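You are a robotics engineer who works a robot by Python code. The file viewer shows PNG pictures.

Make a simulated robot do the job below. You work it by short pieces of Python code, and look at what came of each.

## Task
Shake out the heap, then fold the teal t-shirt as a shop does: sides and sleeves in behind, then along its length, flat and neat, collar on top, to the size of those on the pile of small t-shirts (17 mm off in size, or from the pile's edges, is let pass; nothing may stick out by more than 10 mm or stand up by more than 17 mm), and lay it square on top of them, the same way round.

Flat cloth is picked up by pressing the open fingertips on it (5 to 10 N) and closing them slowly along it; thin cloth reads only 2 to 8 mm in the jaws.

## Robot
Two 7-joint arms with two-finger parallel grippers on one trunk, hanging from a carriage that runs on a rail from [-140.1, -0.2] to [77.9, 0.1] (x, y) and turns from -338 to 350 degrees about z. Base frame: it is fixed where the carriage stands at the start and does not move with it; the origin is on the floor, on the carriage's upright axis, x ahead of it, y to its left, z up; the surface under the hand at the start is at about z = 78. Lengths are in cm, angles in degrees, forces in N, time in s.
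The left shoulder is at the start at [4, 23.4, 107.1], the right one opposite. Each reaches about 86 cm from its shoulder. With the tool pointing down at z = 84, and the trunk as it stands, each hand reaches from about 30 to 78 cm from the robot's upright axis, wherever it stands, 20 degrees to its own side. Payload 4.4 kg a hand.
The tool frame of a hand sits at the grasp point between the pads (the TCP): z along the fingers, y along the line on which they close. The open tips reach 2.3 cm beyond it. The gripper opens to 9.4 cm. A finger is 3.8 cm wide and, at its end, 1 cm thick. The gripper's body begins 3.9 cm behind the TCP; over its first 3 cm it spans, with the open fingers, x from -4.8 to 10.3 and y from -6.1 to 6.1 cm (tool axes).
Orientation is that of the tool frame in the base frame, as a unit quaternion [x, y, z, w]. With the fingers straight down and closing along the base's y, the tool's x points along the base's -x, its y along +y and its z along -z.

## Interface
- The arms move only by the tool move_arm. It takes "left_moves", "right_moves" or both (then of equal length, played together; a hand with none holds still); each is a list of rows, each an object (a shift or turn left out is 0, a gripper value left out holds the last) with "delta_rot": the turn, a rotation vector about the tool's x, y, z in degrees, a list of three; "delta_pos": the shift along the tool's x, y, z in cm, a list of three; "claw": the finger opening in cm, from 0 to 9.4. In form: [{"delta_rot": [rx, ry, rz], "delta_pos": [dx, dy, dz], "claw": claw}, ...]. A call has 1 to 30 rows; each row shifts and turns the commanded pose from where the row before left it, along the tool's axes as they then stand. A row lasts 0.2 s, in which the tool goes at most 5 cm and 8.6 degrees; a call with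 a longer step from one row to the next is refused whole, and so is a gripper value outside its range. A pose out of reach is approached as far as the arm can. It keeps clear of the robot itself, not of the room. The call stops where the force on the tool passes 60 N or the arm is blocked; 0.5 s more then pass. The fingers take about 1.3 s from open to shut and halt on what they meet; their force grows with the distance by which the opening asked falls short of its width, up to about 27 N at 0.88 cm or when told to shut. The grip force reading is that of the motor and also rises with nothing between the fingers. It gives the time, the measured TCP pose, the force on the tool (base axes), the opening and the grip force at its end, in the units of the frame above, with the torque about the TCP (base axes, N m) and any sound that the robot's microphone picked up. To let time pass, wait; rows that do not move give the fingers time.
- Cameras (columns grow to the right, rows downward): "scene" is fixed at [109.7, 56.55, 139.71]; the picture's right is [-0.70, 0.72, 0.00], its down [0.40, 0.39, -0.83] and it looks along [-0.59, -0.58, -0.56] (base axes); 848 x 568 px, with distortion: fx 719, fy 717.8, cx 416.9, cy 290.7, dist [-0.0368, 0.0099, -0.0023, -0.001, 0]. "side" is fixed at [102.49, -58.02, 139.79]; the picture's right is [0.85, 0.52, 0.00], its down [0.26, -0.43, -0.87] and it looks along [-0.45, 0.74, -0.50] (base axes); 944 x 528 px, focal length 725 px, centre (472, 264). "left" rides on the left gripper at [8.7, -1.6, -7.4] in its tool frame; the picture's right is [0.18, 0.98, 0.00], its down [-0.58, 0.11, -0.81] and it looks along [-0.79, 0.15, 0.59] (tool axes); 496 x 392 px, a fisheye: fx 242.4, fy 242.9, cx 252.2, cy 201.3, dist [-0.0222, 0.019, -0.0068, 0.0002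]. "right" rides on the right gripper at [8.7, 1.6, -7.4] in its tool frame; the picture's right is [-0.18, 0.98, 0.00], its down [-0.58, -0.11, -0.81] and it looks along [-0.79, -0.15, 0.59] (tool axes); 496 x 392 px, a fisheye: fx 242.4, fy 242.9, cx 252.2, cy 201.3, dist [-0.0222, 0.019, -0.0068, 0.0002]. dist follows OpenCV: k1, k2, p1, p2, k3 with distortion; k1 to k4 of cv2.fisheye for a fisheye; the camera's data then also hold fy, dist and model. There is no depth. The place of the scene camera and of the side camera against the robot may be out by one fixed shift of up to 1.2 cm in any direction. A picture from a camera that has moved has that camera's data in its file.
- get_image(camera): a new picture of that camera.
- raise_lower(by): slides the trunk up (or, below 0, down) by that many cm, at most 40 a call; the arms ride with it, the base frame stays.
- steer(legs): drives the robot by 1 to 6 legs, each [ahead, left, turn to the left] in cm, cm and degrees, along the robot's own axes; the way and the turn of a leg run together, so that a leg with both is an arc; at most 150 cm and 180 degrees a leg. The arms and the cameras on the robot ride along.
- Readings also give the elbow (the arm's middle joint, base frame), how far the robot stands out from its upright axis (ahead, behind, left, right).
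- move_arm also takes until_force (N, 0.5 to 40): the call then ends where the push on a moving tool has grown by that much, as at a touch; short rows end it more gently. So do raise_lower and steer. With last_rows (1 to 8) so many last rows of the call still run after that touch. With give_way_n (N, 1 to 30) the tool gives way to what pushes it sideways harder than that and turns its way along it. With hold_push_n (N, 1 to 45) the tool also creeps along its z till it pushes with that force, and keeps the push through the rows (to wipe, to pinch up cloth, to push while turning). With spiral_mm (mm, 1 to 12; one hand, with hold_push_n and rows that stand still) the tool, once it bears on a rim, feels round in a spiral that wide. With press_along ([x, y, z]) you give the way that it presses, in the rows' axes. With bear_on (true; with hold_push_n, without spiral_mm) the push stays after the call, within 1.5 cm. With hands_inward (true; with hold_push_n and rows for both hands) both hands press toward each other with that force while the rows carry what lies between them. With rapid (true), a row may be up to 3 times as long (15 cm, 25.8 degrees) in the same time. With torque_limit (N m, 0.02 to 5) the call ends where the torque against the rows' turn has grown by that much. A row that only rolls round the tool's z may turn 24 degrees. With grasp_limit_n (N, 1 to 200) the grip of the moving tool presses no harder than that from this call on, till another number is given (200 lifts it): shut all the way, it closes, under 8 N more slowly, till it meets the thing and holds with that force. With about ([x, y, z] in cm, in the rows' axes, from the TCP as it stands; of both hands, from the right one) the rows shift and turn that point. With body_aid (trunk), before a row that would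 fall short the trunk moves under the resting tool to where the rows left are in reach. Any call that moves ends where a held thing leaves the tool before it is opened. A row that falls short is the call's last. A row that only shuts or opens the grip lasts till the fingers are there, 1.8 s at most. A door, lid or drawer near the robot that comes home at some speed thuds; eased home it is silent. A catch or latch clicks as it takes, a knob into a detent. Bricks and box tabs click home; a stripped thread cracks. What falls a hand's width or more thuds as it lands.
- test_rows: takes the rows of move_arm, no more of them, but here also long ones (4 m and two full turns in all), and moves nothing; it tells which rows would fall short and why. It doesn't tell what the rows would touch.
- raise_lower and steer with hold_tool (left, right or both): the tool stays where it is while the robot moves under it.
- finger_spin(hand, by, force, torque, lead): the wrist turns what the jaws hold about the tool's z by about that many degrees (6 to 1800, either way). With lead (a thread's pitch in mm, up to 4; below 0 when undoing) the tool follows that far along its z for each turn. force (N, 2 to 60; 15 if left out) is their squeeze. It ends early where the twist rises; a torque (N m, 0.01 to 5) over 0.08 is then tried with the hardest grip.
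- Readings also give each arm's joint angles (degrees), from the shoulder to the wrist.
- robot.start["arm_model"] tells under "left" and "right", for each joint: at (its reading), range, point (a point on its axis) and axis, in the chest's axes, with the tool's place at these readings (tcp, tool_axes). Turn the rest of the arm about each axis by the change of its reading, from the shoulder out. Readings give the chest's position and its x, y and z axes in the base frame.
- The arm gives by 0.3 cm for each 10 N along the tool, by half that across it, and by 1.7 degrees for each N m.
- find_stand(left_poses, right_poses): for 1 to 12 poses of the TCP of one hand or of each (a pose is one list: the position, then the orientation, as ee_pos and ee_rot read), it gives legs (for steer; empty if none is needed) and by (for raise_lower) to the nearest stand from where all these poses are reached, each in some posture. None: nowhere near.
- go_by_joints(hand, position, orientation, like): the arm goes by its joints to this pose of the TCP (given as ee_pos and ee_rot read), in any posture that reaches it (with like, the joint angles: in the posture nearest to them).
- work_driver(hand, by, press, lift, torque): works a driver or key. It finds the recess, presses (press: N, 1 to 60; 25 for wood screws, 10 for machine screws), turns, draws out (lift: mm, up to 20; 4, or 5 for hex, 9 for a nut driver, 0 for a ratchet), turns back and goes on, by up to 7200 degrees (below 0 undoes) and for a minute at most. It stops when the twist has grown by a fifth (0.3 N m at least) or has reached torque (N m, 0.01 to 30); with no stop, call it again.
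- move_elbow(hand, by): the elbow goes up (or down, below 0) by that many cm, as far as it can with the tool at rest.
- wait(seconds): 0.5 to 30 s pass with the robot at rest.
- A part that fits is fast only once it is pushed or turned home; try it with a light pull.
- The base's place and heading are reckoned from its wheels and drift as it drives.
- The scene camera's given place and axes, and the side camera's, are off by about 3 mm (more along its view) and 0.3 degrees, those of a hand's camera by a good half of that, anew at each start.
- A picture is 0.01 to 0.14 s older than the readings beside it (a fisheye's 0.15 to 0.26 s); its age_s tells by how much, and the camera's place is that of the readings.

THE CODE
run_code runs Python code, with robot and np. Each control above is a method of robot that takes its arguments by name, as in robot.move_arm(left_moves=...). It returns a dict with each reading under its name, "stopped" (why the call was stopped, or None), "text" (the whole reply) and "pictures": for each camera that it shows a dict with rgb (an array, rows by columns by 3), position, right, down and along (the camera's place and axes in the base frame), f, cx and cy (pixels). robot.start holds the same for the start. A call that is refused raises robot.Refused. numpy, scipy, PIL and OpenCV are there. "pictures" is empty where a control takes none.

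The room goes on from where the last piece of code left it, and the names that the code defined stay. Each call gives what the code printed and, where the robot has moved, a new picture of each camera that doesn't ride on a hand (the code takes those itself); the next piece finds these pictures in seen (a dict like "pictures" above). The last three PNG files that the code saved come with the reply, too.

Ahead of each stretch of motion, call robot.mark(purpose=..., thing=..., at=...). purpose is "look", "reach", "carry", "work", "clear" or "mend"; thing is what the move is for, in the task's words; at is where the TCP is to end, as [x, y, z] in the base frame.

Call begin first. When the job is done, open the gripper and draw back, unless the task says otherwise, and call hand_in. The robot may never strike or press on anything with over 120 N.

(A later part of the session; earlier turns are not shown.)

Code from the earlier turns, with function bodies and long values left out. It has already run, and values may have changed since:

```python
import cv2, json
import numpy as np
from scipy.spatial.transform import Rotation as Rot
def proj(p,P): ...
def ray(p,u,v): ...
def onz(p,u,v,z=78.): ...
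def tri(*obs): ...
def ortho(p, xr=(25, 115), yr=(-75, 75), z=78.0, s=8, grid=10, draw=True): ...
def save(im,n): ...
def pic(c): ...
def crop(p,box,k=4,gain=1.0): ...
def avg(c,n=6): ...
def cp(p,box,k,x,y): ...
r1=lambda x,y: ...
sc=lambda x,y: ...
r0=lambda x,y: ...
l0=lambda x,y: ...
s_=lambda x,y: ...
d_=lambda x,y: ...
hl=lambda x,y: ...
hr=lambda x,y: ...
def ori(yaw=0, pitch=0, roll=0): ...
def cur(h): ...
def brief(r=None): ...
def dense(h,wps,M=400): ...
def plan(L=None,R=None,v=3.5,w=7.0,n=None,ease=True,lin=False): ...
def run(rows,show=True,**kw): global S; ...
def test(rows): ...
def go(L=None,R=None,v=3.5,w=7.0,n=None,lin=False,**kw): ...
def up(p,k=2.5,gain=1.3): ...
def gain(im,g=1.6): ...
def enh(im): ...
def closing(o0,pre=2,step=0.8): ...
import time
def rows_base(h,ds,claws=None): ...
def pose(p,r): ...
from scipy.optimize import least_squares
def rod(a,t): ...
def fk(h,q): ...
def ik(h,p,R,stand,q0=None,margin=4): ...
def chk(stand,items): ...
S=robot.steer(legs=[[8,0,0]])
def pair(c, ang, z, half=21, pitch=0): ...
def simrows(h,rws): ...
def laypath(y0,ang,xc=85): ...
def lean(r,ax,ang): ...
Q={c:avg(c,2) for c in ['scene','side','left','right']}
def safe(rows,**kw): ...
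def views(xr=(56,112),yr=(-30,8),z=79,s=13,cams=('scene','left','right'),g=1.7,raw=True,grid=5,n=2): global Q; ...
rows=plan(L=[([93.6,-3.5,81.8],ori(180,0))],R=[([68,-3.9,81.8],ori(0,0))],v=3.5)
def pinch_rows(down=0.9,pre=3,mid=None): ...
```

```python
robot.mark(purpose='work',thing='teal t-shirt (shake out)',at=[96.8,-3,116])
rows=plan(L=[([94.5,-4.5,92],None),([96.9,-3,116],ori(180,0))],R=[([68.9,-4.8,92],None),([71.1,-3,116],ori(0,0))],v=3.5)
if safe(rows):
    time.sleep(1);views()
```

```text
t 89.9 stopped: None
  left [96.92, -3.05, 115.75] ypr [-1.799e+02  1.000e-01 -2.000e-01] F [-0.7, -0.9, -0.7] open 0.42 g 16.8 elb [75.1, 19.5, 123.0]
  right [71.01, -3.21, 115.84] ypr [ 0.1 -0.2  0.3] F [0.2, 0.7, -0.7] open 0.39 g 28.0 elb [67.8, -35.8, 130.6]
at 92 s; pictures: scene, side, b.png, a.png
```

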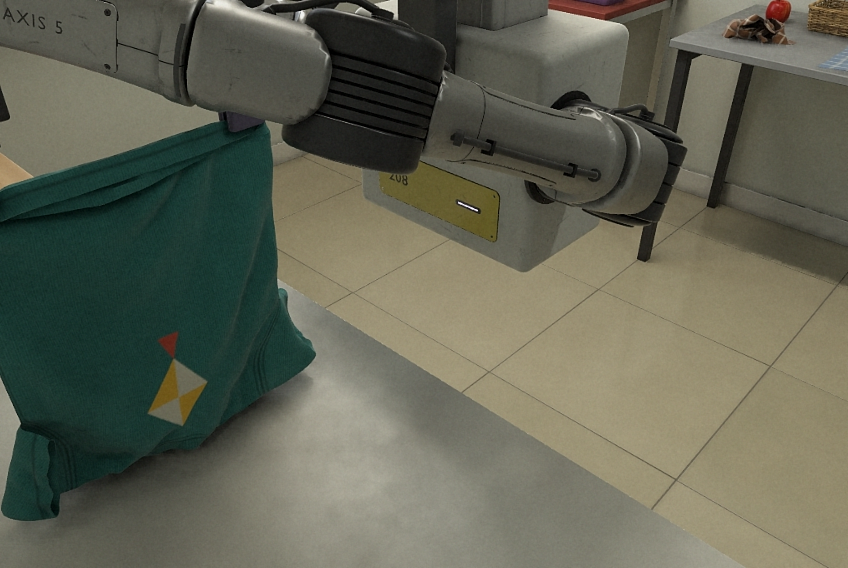

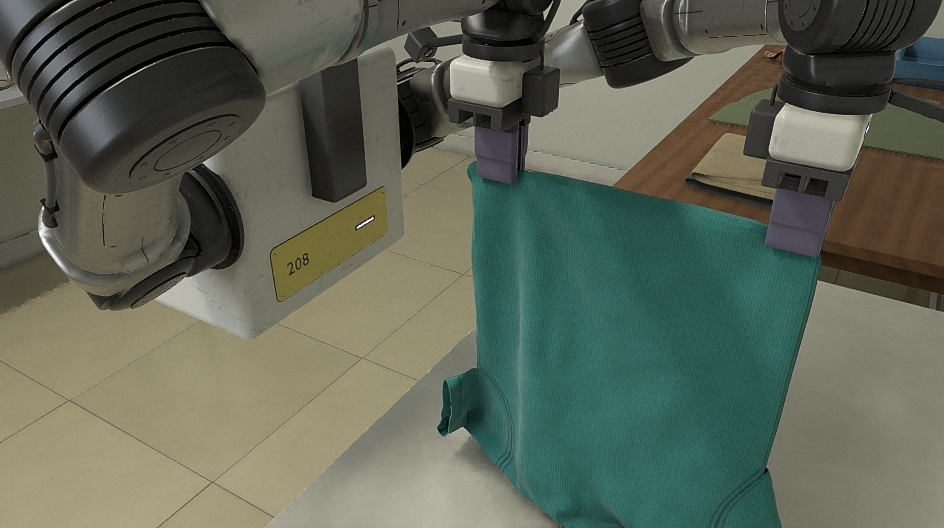

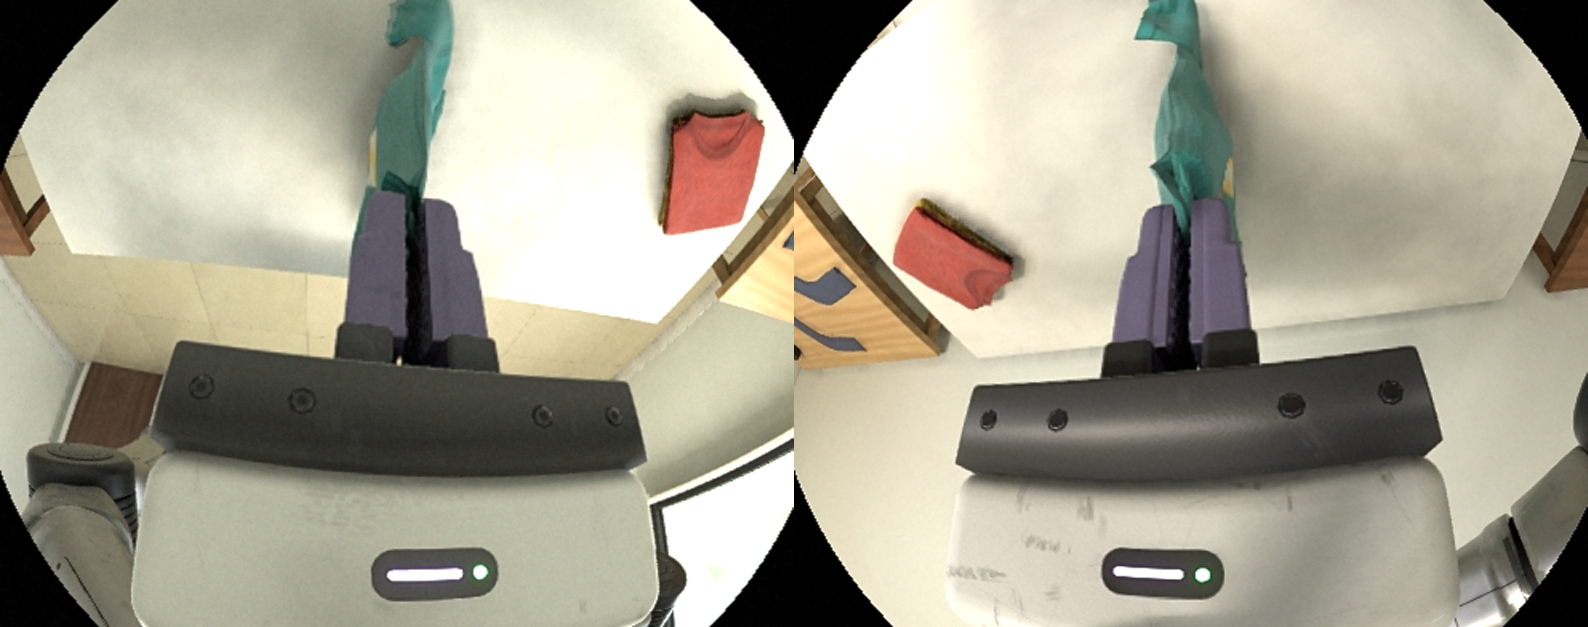

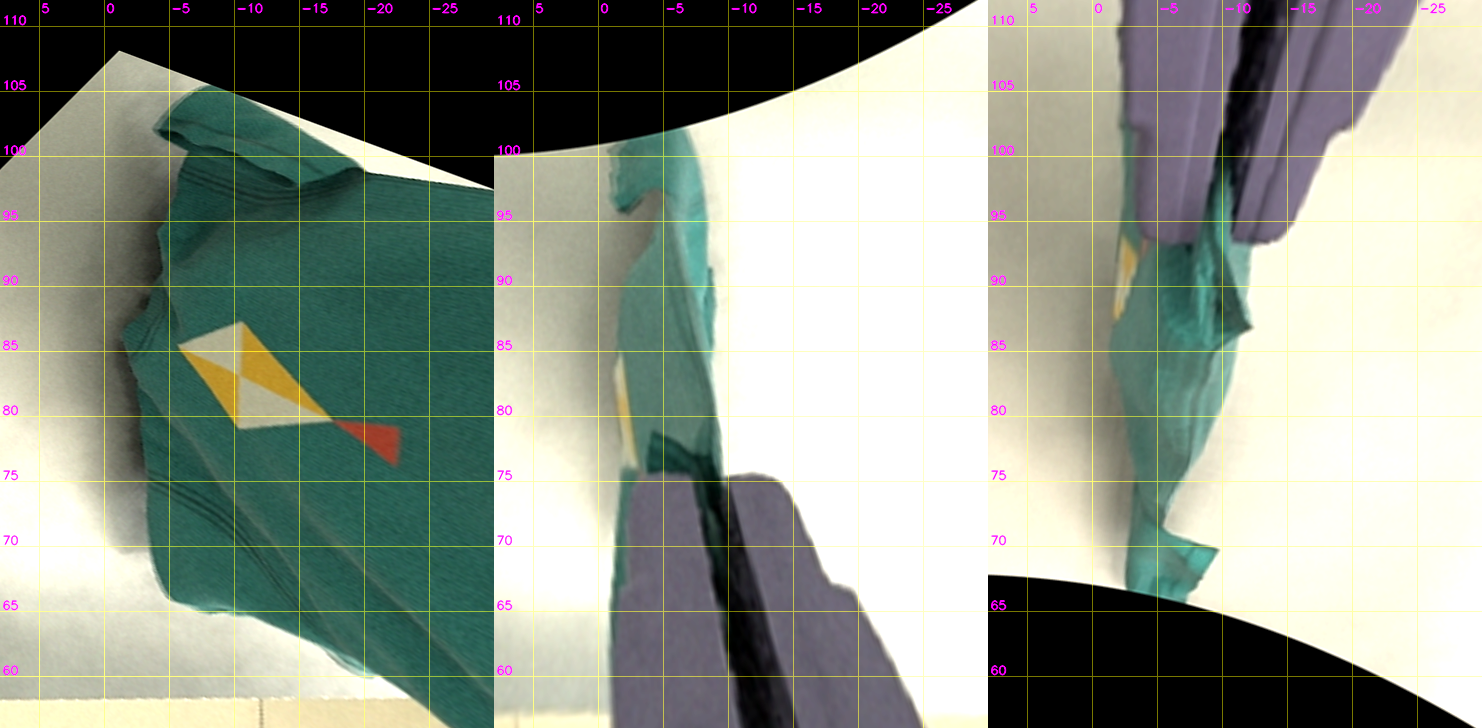

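```python
for yE,ro in [(32,0),(32,12),(32,20),(30,20),(28,20)]:
    LW=[([97.3,9,106.5],ori(180)),([97.6,yE-6,87],ori(180)),([97.6,yE,81.2],ori(180))]
    RW=[([71.5,9,106.5],ori(0)),([71.8,yE-6,87],lean(ori(0),'x',ro*.8)),([71.8,yE,81.2],lean(ori(0),'x',ro))]
    rows=plan(L=LW,R=RW,v=3.5)
    t=robot.test_rows(**rows)['text'];print(yE,ro,t)
```

```text
32 0 right hand would fall short: row 14, 15, 16 (row 14: joint 2 at its end (1 is at the shoulder); short by 2.3 cm and 0.0 degrees; no clear posture reaches the last pose from here; it does with the tool turned by [21.0, 21.0, 0.0] degrees about the base axes; with body_aid the robot looks for a place from which the rows are in reach)
32 12 right hand would fall short: row 15, 16 (row 15: joint 2 at its end (1 is at the shoulder); short by 0.6 cm and 0.0 degrees; no clear posture reaches the last pose from here; it does with the tool turned by [11.0, 10.0, 2.0] degrees about the base axes; with body_aid the robot looks for a place from which the rows are in reach)
32 20 every row is in reach
30 20 every row is in reach
28 20 every row is in reach
at 92 s; pictures: scene, side
```

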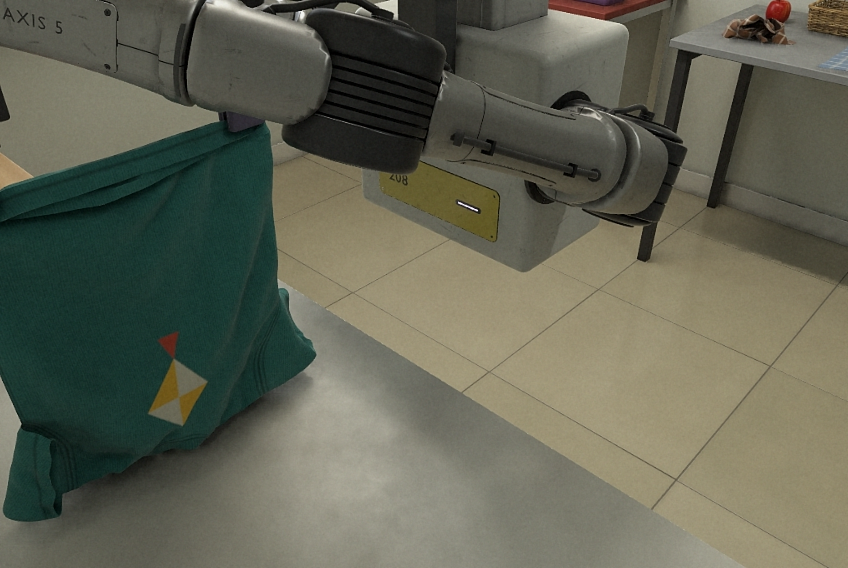

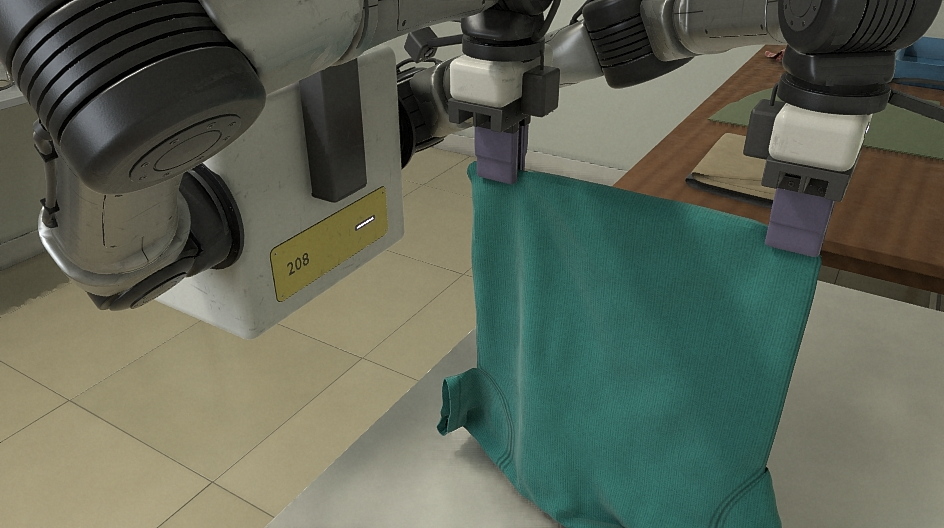

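```python
yE=31;ro=20
LW=[([97.3,9,106.5],lean(ori(180),'x',8)),([97.6,yE-5,87],lean(ori(180),'x',ro*.9)),([97.6,yE,81.2],lean(ori(180),'x',ro))]
RW=[([71.5,9,106.5],lean(ori(0),'x',8)),([71.8,yE-5,87],lean(ori(0),'x',ro*.9)),([71.8,yE,81.2],lean(ori(0),'x',ro))]
robot.mark(purpose='carry',thing='teal t-shirt (lay it front down)',at=[97.6,yE,81.2])
if safe(plan(L=LW,R=RW,v=3.3)): views(yr=(-15,40),cams=('scene','side'))
```

```text
t 96.3 stopped: None
  left [97.53, 30.87, 81.11] ypr [179.9   0.  -19.7] F [-0.8, -1.5, 2.2] open 0.42 g 16.5 elb [73.1, 43.5, 108.4]
  right [72.12, 30.97, 81.08] ypr [-0.2  0.2 20.1] F [0.5, -1.8, 0.8] open 0.36 g 26.9 elb [74.4, -5.8, 105.9]
at 97 s; pictures: scene, side, b.png, a.png
```

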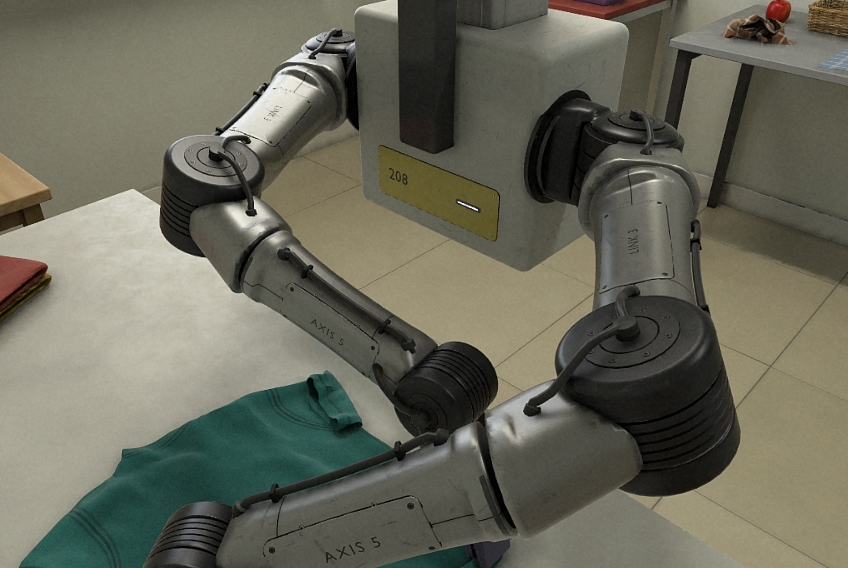

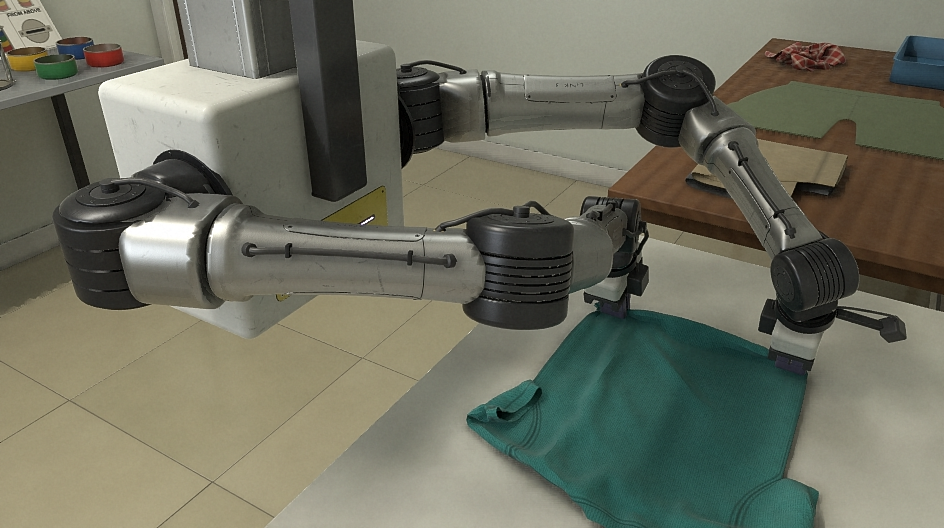

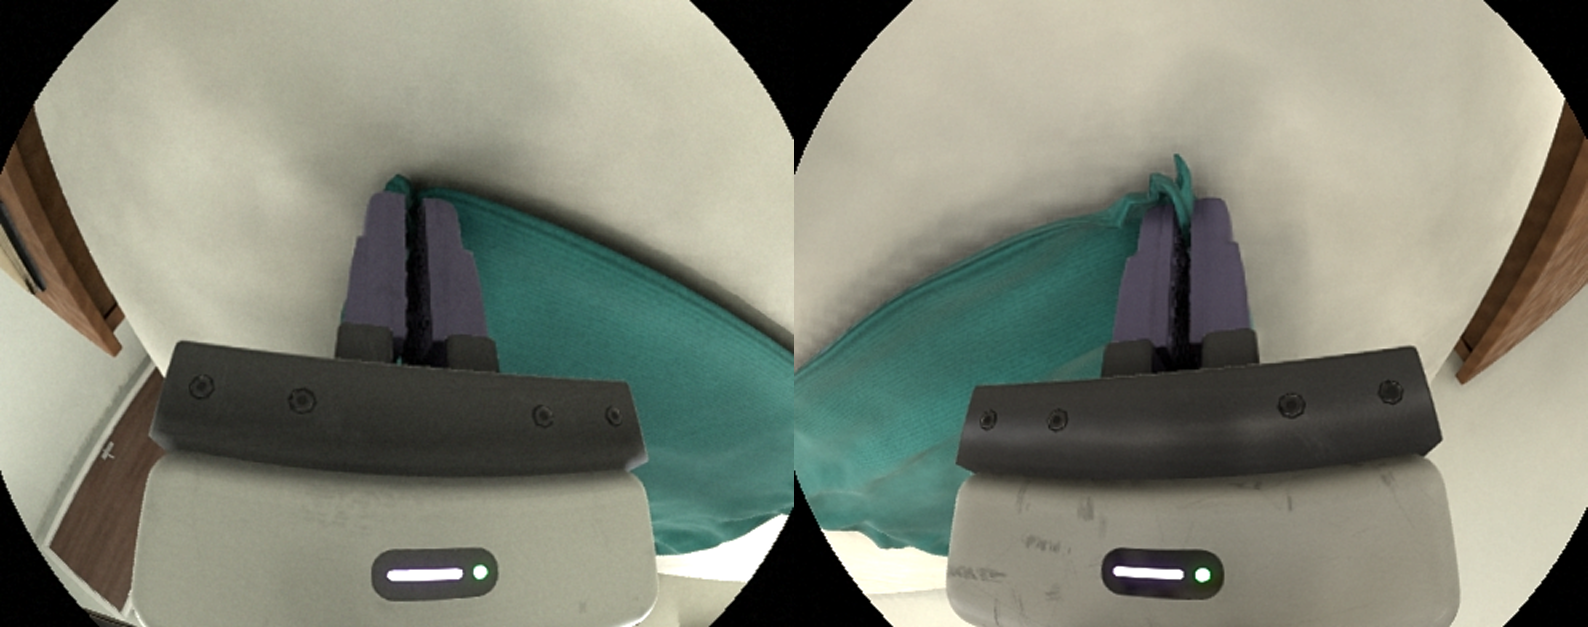

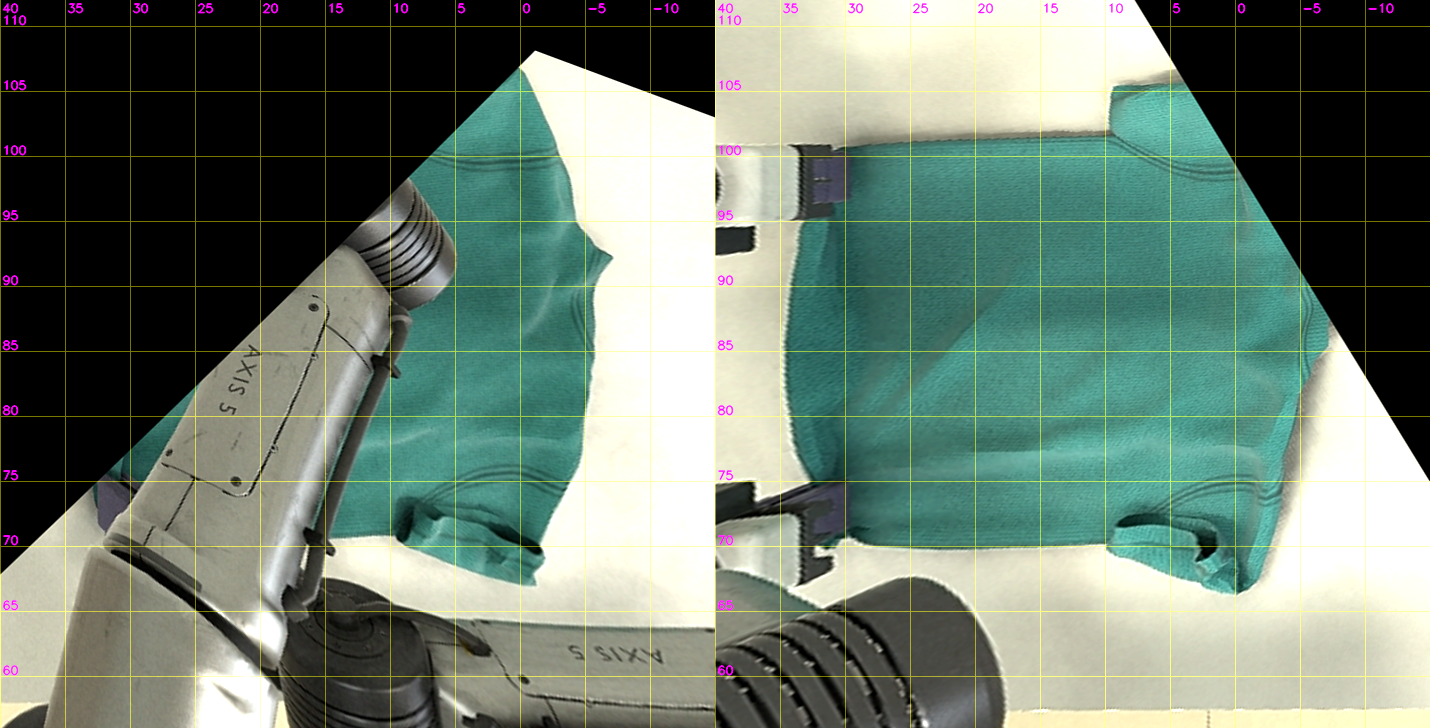

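```python
robot.mark(purpose='clear',thing='teal t-shirt',at=[103,26,100])
rows=plan(L=[([97.8,31.3,86],lean(ori(180),'x',18)),([103,26,100],ori(180))],R=[([72,31,86],lean(ori(0),'x',20)),([68,0,100],ori(0))],v=4)
rows['left_moves']=[{'claw':3.4}]+rows['left_moves'];rows['right_moves']=[{'claw':3.4}]+rows['right_moves']
if safe(rows): views(yr=(-12,40),xr=(60,114),cams=('scene','side'))
save(np.hstack([gain(ortho(Q[c],xr=(60,114),yr=(-12,40),z=79,s=13,grid=5),1.7) for c in ('left','right')]),'c.png')
```

```text
t 100.6 stopped: None
  left [103.1, 25.93, 99.99] ypr [-179.9    0.3   -0.2] F [0.3, 0.2, 0.7] open 3.42 g 0.0 elb [73.9, 40.4, 114.9]
  right [67.92, 0.07, 100.2] ypr [-0.2 -0.1 -0.2] F [0.8, 1.1, -0.5] open 3.36 g 0.1 elb [75.0, -31.4, 121.5]
at 101 s; pictures: scene, side, b.png, a.png, c.png
```

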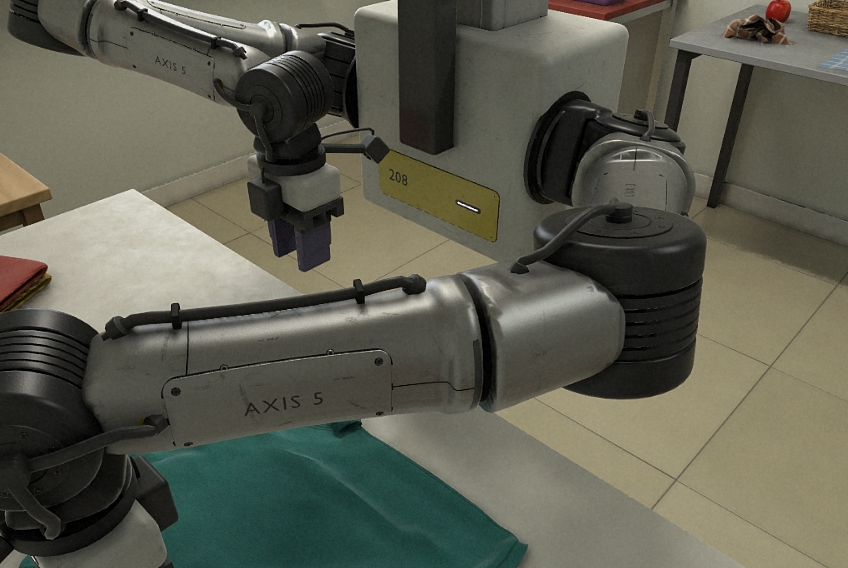

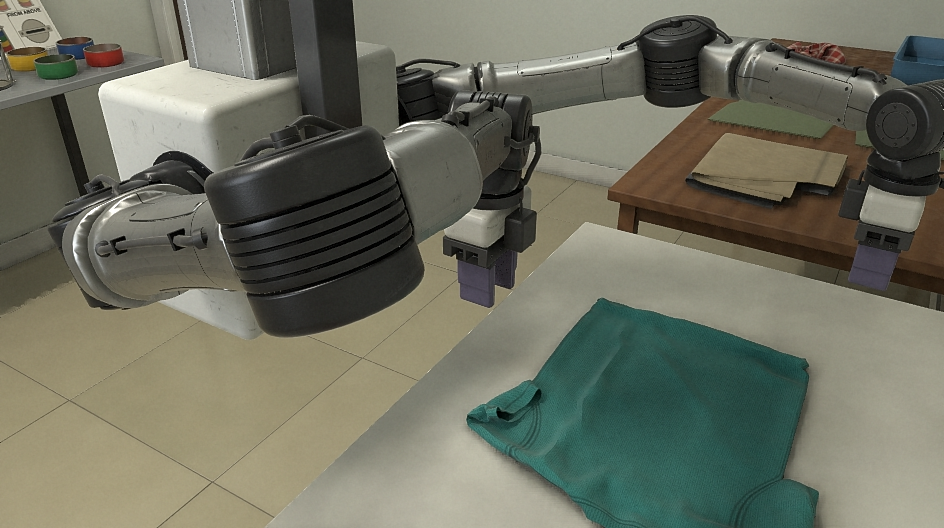

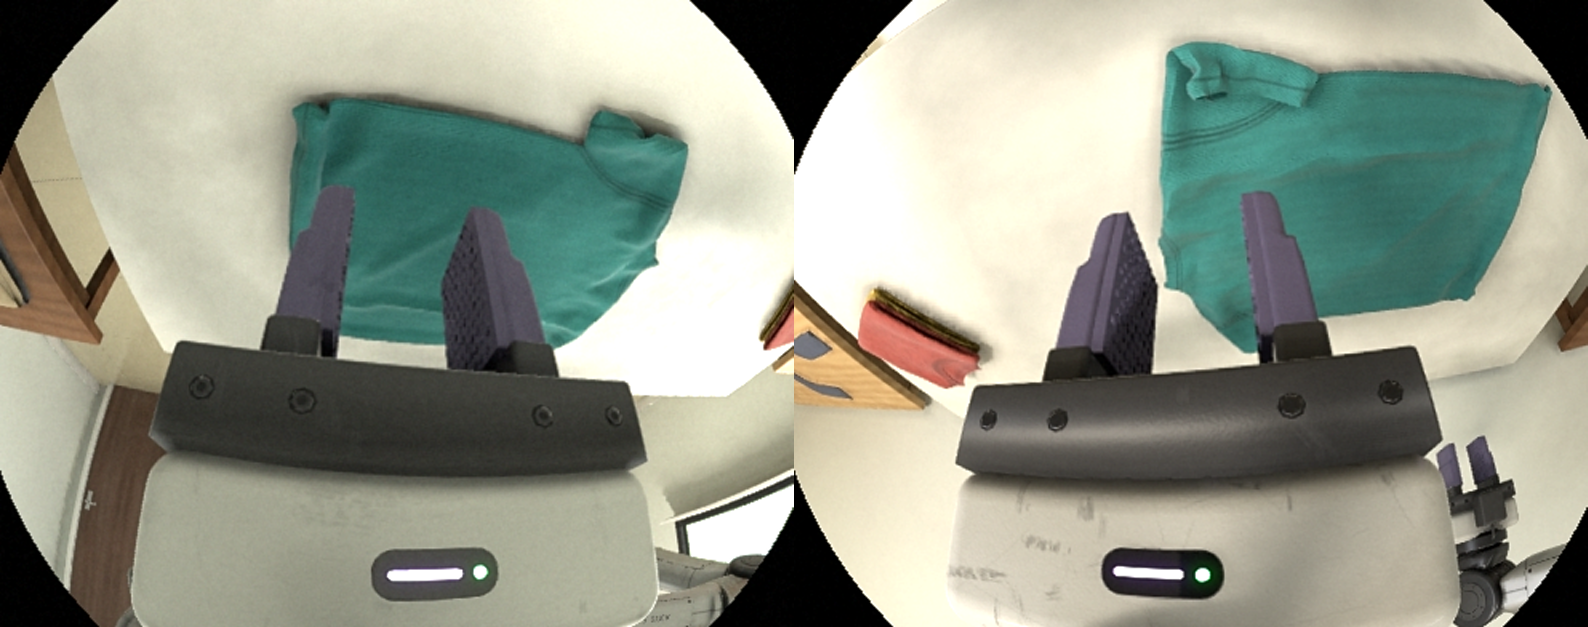

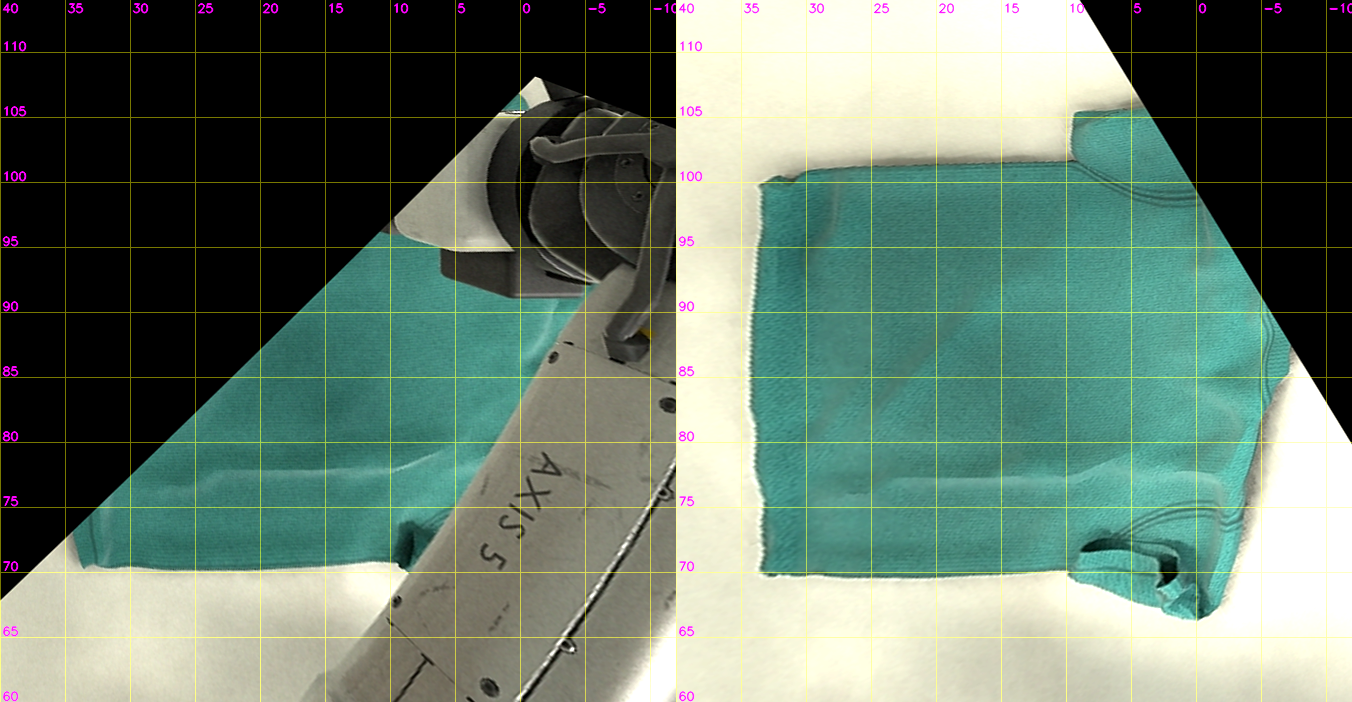

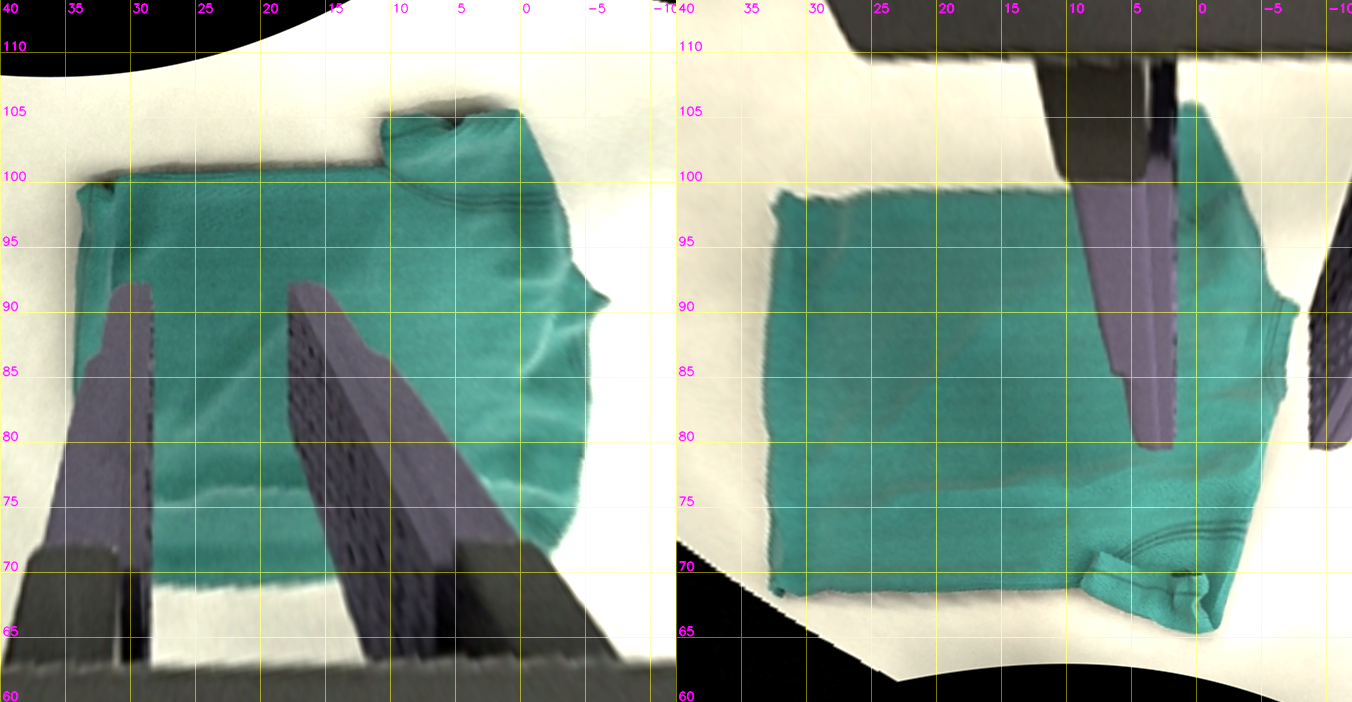

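```python
Q={c:avg(c,6) for c in ['scene','side','left','right']}
save(crop(Q['side'],(450,360,700,528),5.5,1.9),'a.png')
save(np.hstack([crop(Q['right'],(205,15,345,230),5,1.7),crop(Q['left'],(330,55,450,225),6.3236,1.9)[:1075]]),'b.png')
save(np.hstack([enh(ortho(Q[c],xr=(62,110),yr=(-10,14),z=79.7,s=20,draw=False)) for c in ('left','right','side')]),'c.png')
```

```text
at 101 s; pictures: a.png, b.png, c.png
```

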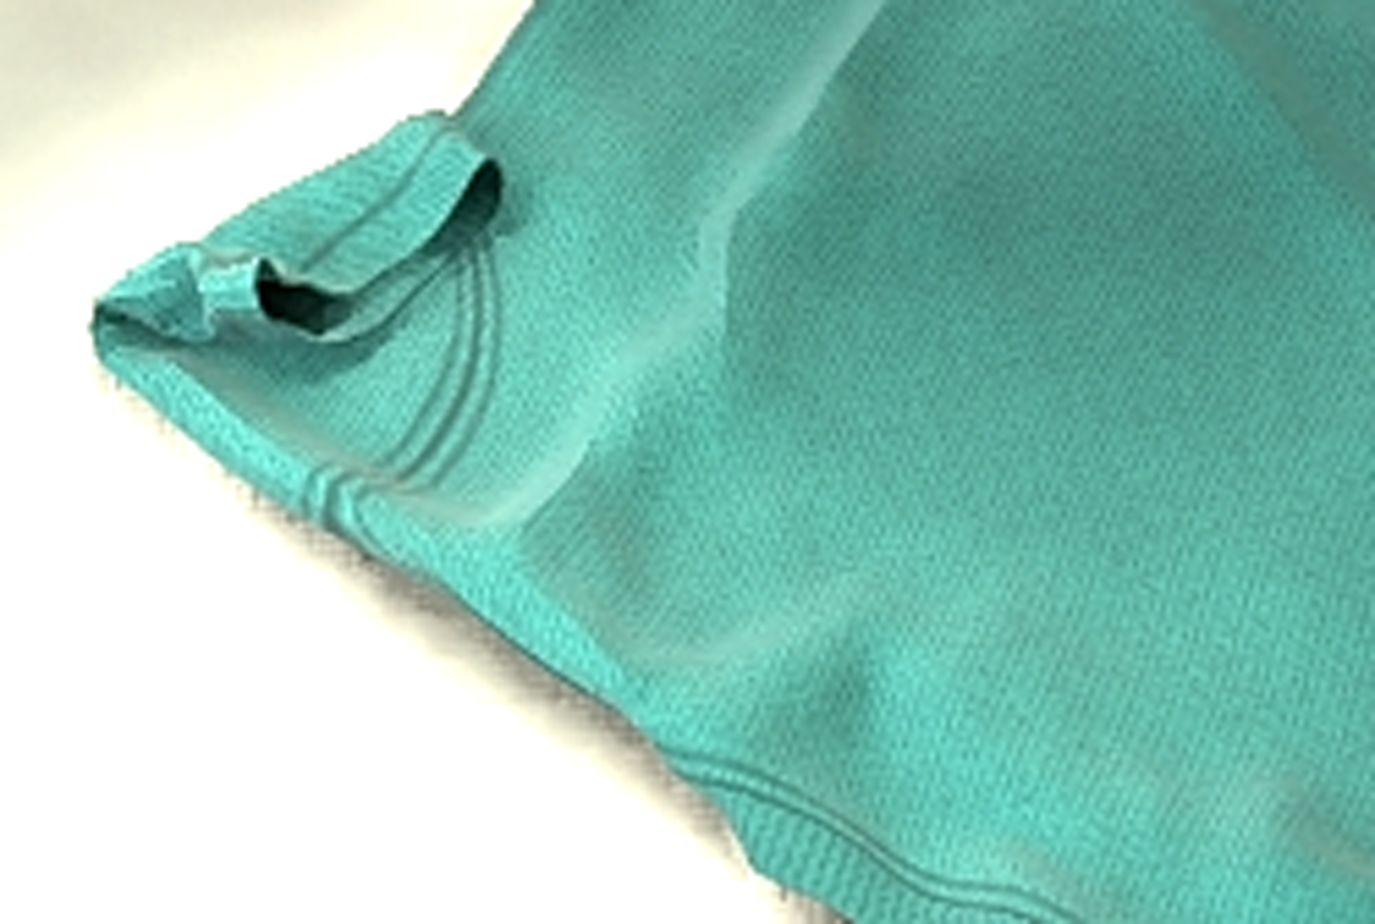

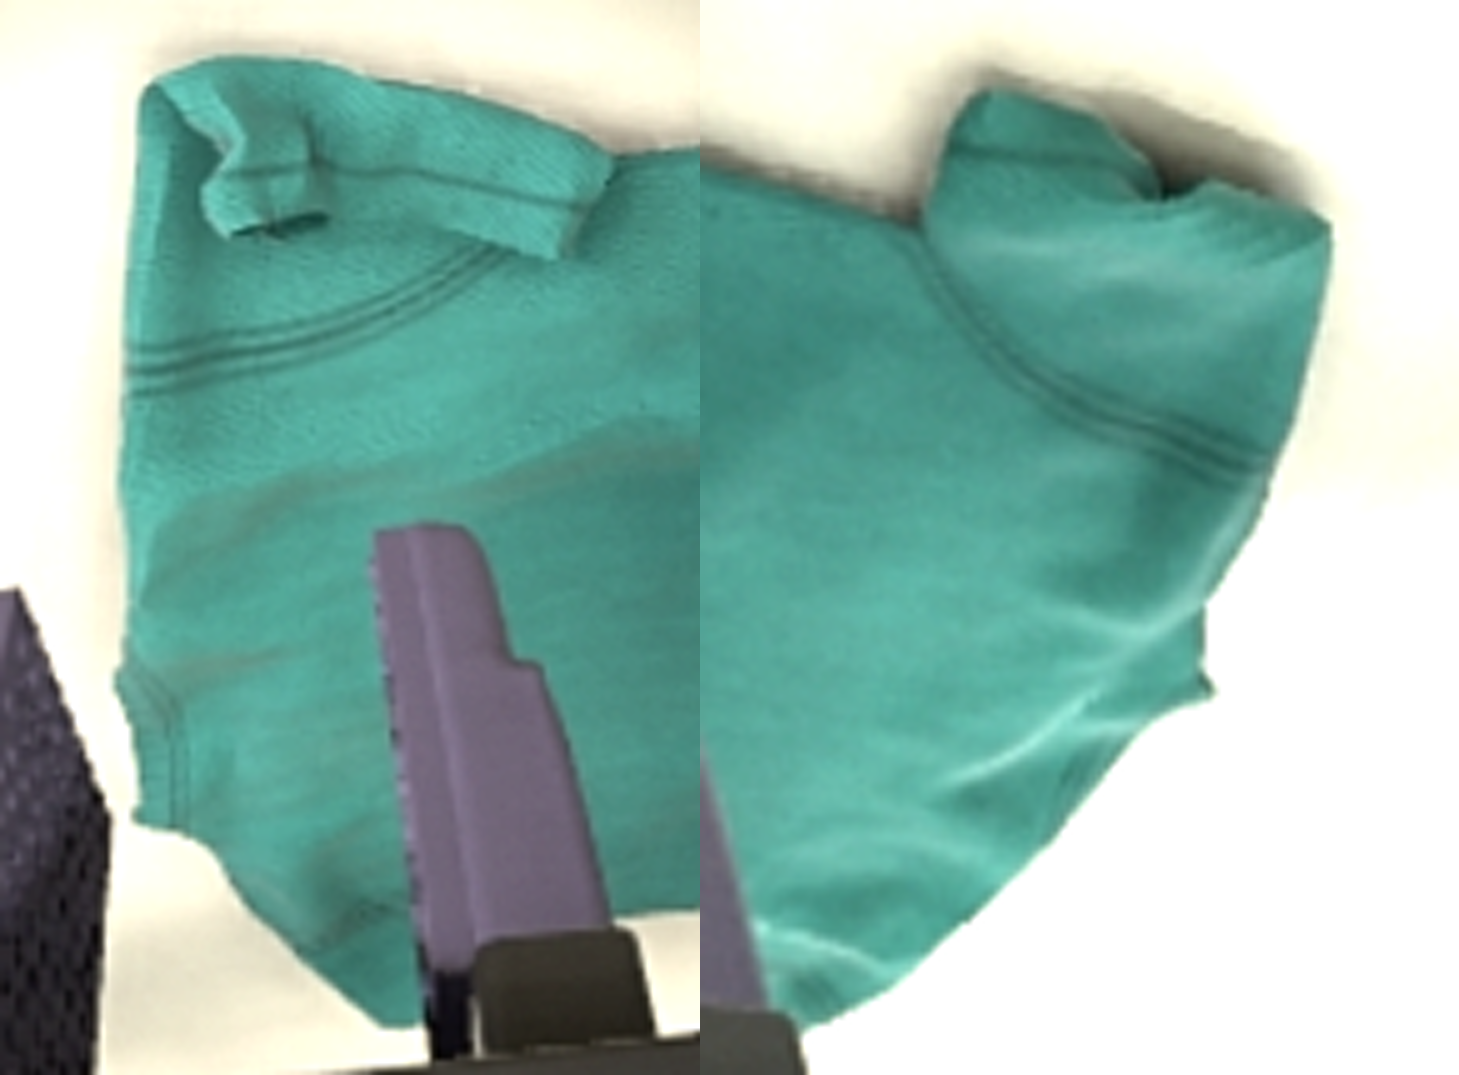

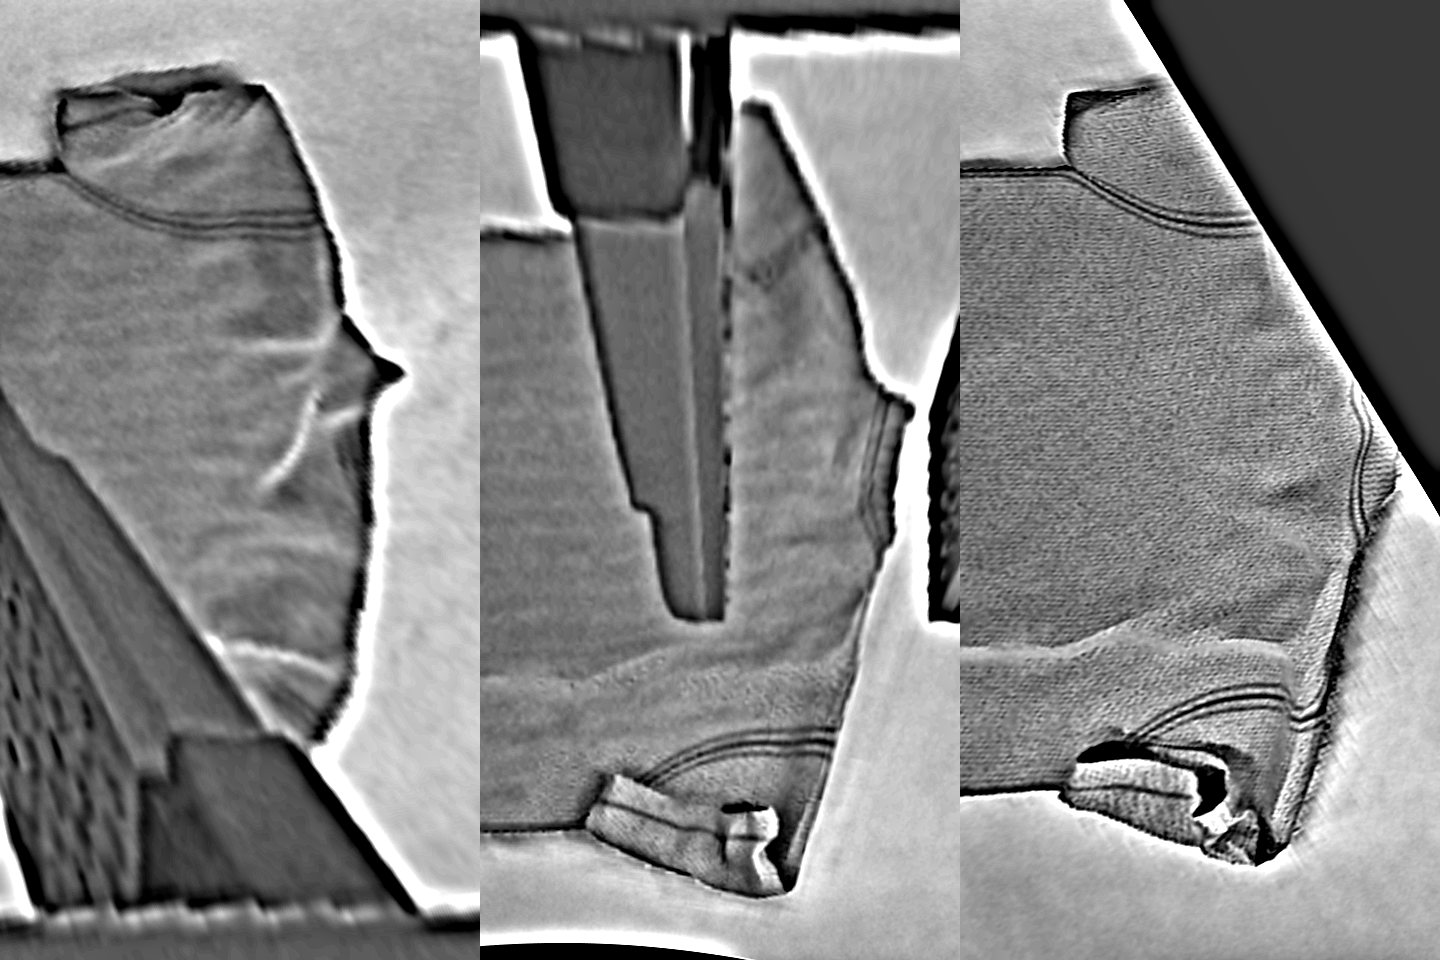

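```python
def tips(h,r=None):
    r=r or S
    p=np.array(r[h+'_ee_pos']);Rm=Rot.from_quat(r[h+'_ee_rot']);o=r[h+'_opening']/2
    out=[]
    for s in(1,-1):
        out.append(p+Rm.apply([[1.9,s*o,2.3],[1.9,s*(o+1),2.3],[-1.9,s*(o+1),2.3],[-1.9,s*o,2.3]]))
    return out
def overlay(p,h,k=10,w=45,g=1.8):
    T=tips(h);uv=proj(p,np.vstack(T));c=uv.mean(0).round().astype(int)
    box=(max(c[0]-w,0),max(c[1]-w,0),max(c[0]-w,0)+2*w,max(c[1]-w,0)+2*w);im=crop(p,box,k,g).copy()
    for t in T:
        q=((proj(p,t)-box[:2]+.5)*k-.5).round().astype(np.int32);cv2.polylines(im,[q],True,(255,0,0),1)
    out=np.zeros((2*w*k,2*w*k,3),np.uint8);out[:im.shape[0],:im.shape[1]]=im;print(h,box)
    return out
save(np.hstack([overlay(Q['side'],'right',6,40),overlay(Q['side'],'left',6,40),overlay(Q['scene'],'right',6,40)]),'a.png')
save(np.hstack([overlay(Q['left'],'left',4,80),overlay(Q['right'],'right',4,80)]),'b.png')
```

```text
right (np.int64(440), np.int64(247), np.int64(520), np.int64(327))
left (np.int64(821), np.int64(232), np.int64(901), np.int64(312))
right (np.int64(275), np.int64(211), np.int64(355), np.int64(291))
left (np.int64(173), np.int64(71), np.int64(333), np.int64(231))
right (np.int64(171), np.int64(69), np.int64(331), np.int64(229))
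at 101 s; pictures: a.png, b.png
```

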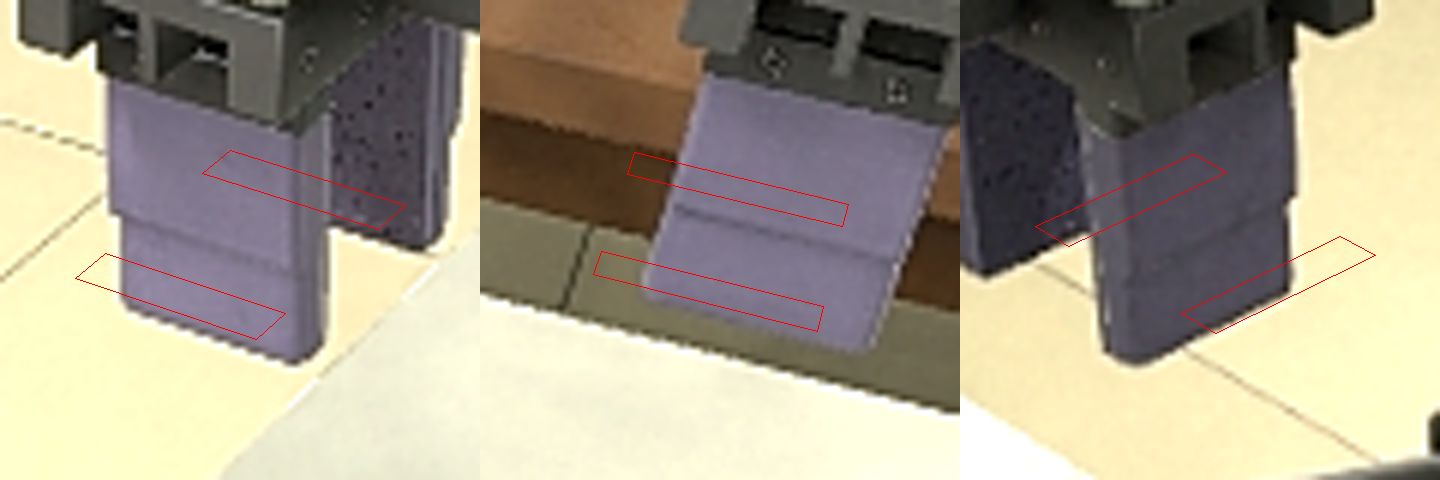

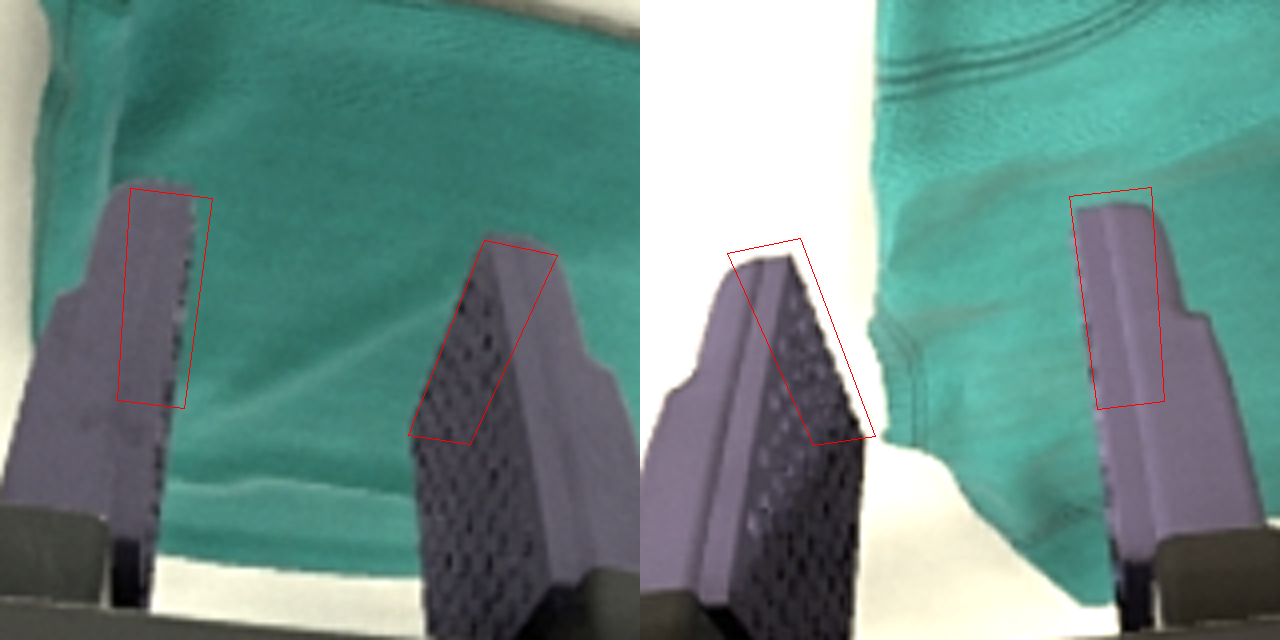

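```python
def shifted(p,d): q=dict(p);q['position']=np.array(p['position'])+d;return q
def fit(p,obs):
    def f(d): return np.r_[np.concatenate([proj(shifted(p,d),P)-(proj(p,P)+e) for P,e in obs]),d*1.0]
    return least_squares(f,np.zeros(3)).x
OFF={'side':fit(Q['side'],[(np.vstack(tips('right')).mean(0),[7.7,4.3]),(np.vstack(tips('left')).mean(0),[8,3.7])]),
     'scene':fit(Q['scene'],[(np.vstack(tips('right')).mean(0),[-13.5,5.7])])}
print(OFF)
_pic=lambda c: robot.get_image(camera=c)['pictures'][c]
def pic(c):
    p=_pic(c); return shifted(p,OFF[c]) if c in OFF else p
Q={c:avg(c,4) for c in ['scene','side','left','right']}
sd=lambda x,y:cp(Q['side'],(450,360),5.5,x,y)
rt=lambda x,y:cp(Q['right'],(205,15),5,x,y)
lf=lambda x,y:cp(Q['left'],(330,55),6.3236,x-700,y)
print('cuff low corner',tri(sd(497,170),rt(562,258)))
print('cuff fold low',tri(sd(440,113),rt(610,160)))
print('cuff fold top',tri(sd(95,320),rt(145,88)))
print('cuff hump',tri(sd(262,262),rt(325,212)))
print('cuff top tip',tri(sd(205,335),rt(222,232)))
print('collar end',tri(sd(750,868),rt(117,680)))
print('neck pt far',tri(rt(133,820),lf(1214,695)))
print('far sleeve corner',tri(rt(390,1028),lf(1332,228)))
print('hem far',tri((Q['side'],806,360),(Q['left'],297/1.6,105/1.6),(Q['right'],(1472-794)/1.6,299/1.6)))
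print('hem near',tri((Q['side'],600,298),(Q['scene'],527,546),(Q['right'],(1550-794)/1.6,89/1.6)))
save(np.hstack([gain(ortho(Q[c],xr=(60,110),yr=(-10,38),z=79.5,s=10,grid=5),1.7) for c in ('side','left','right')]),'c.png')
```

```text
{'side': array([-0.89002866, -0.14070701,  0.31013967]), 'scene': array([-1.40431595,  0.68383249,  0.41703047])}
cuff low corner (array([71.29,  7.47, 79.98]), [0.21, 0.21])
cuff fold low (array([68.97,  8.92, 79.61]), [0.3, 0.3])
cuff fold top (array([65.75, -1.4 , 79.68]), [0.28, 0.28])
cuff hump (array([68.83,  1.68, 80.63]), [0.26, 0.26])
cuff top tip (array([68.92, -0.77, 80.44]), [0.36, 0.36])
collar end (array([84.12, -6.85, 78.65]), [0.12, 0.12])
neck pt far (array([90.52, -7.88, 78.52]), [0.28, 0.28])
far sleeve corner (array([ 1.0555e+02, -3.0000e-02,  7.9110e+01]), [0.17, 0.17])
hem far (array([99.4 , 33.44, 78.9 ]), [0.36, 0.32, 0.44])
hem near (array([68.59, 33.85, 78.39]), [0.3, 0.21, 0.44])
at 101 s; pictures: c.png
```

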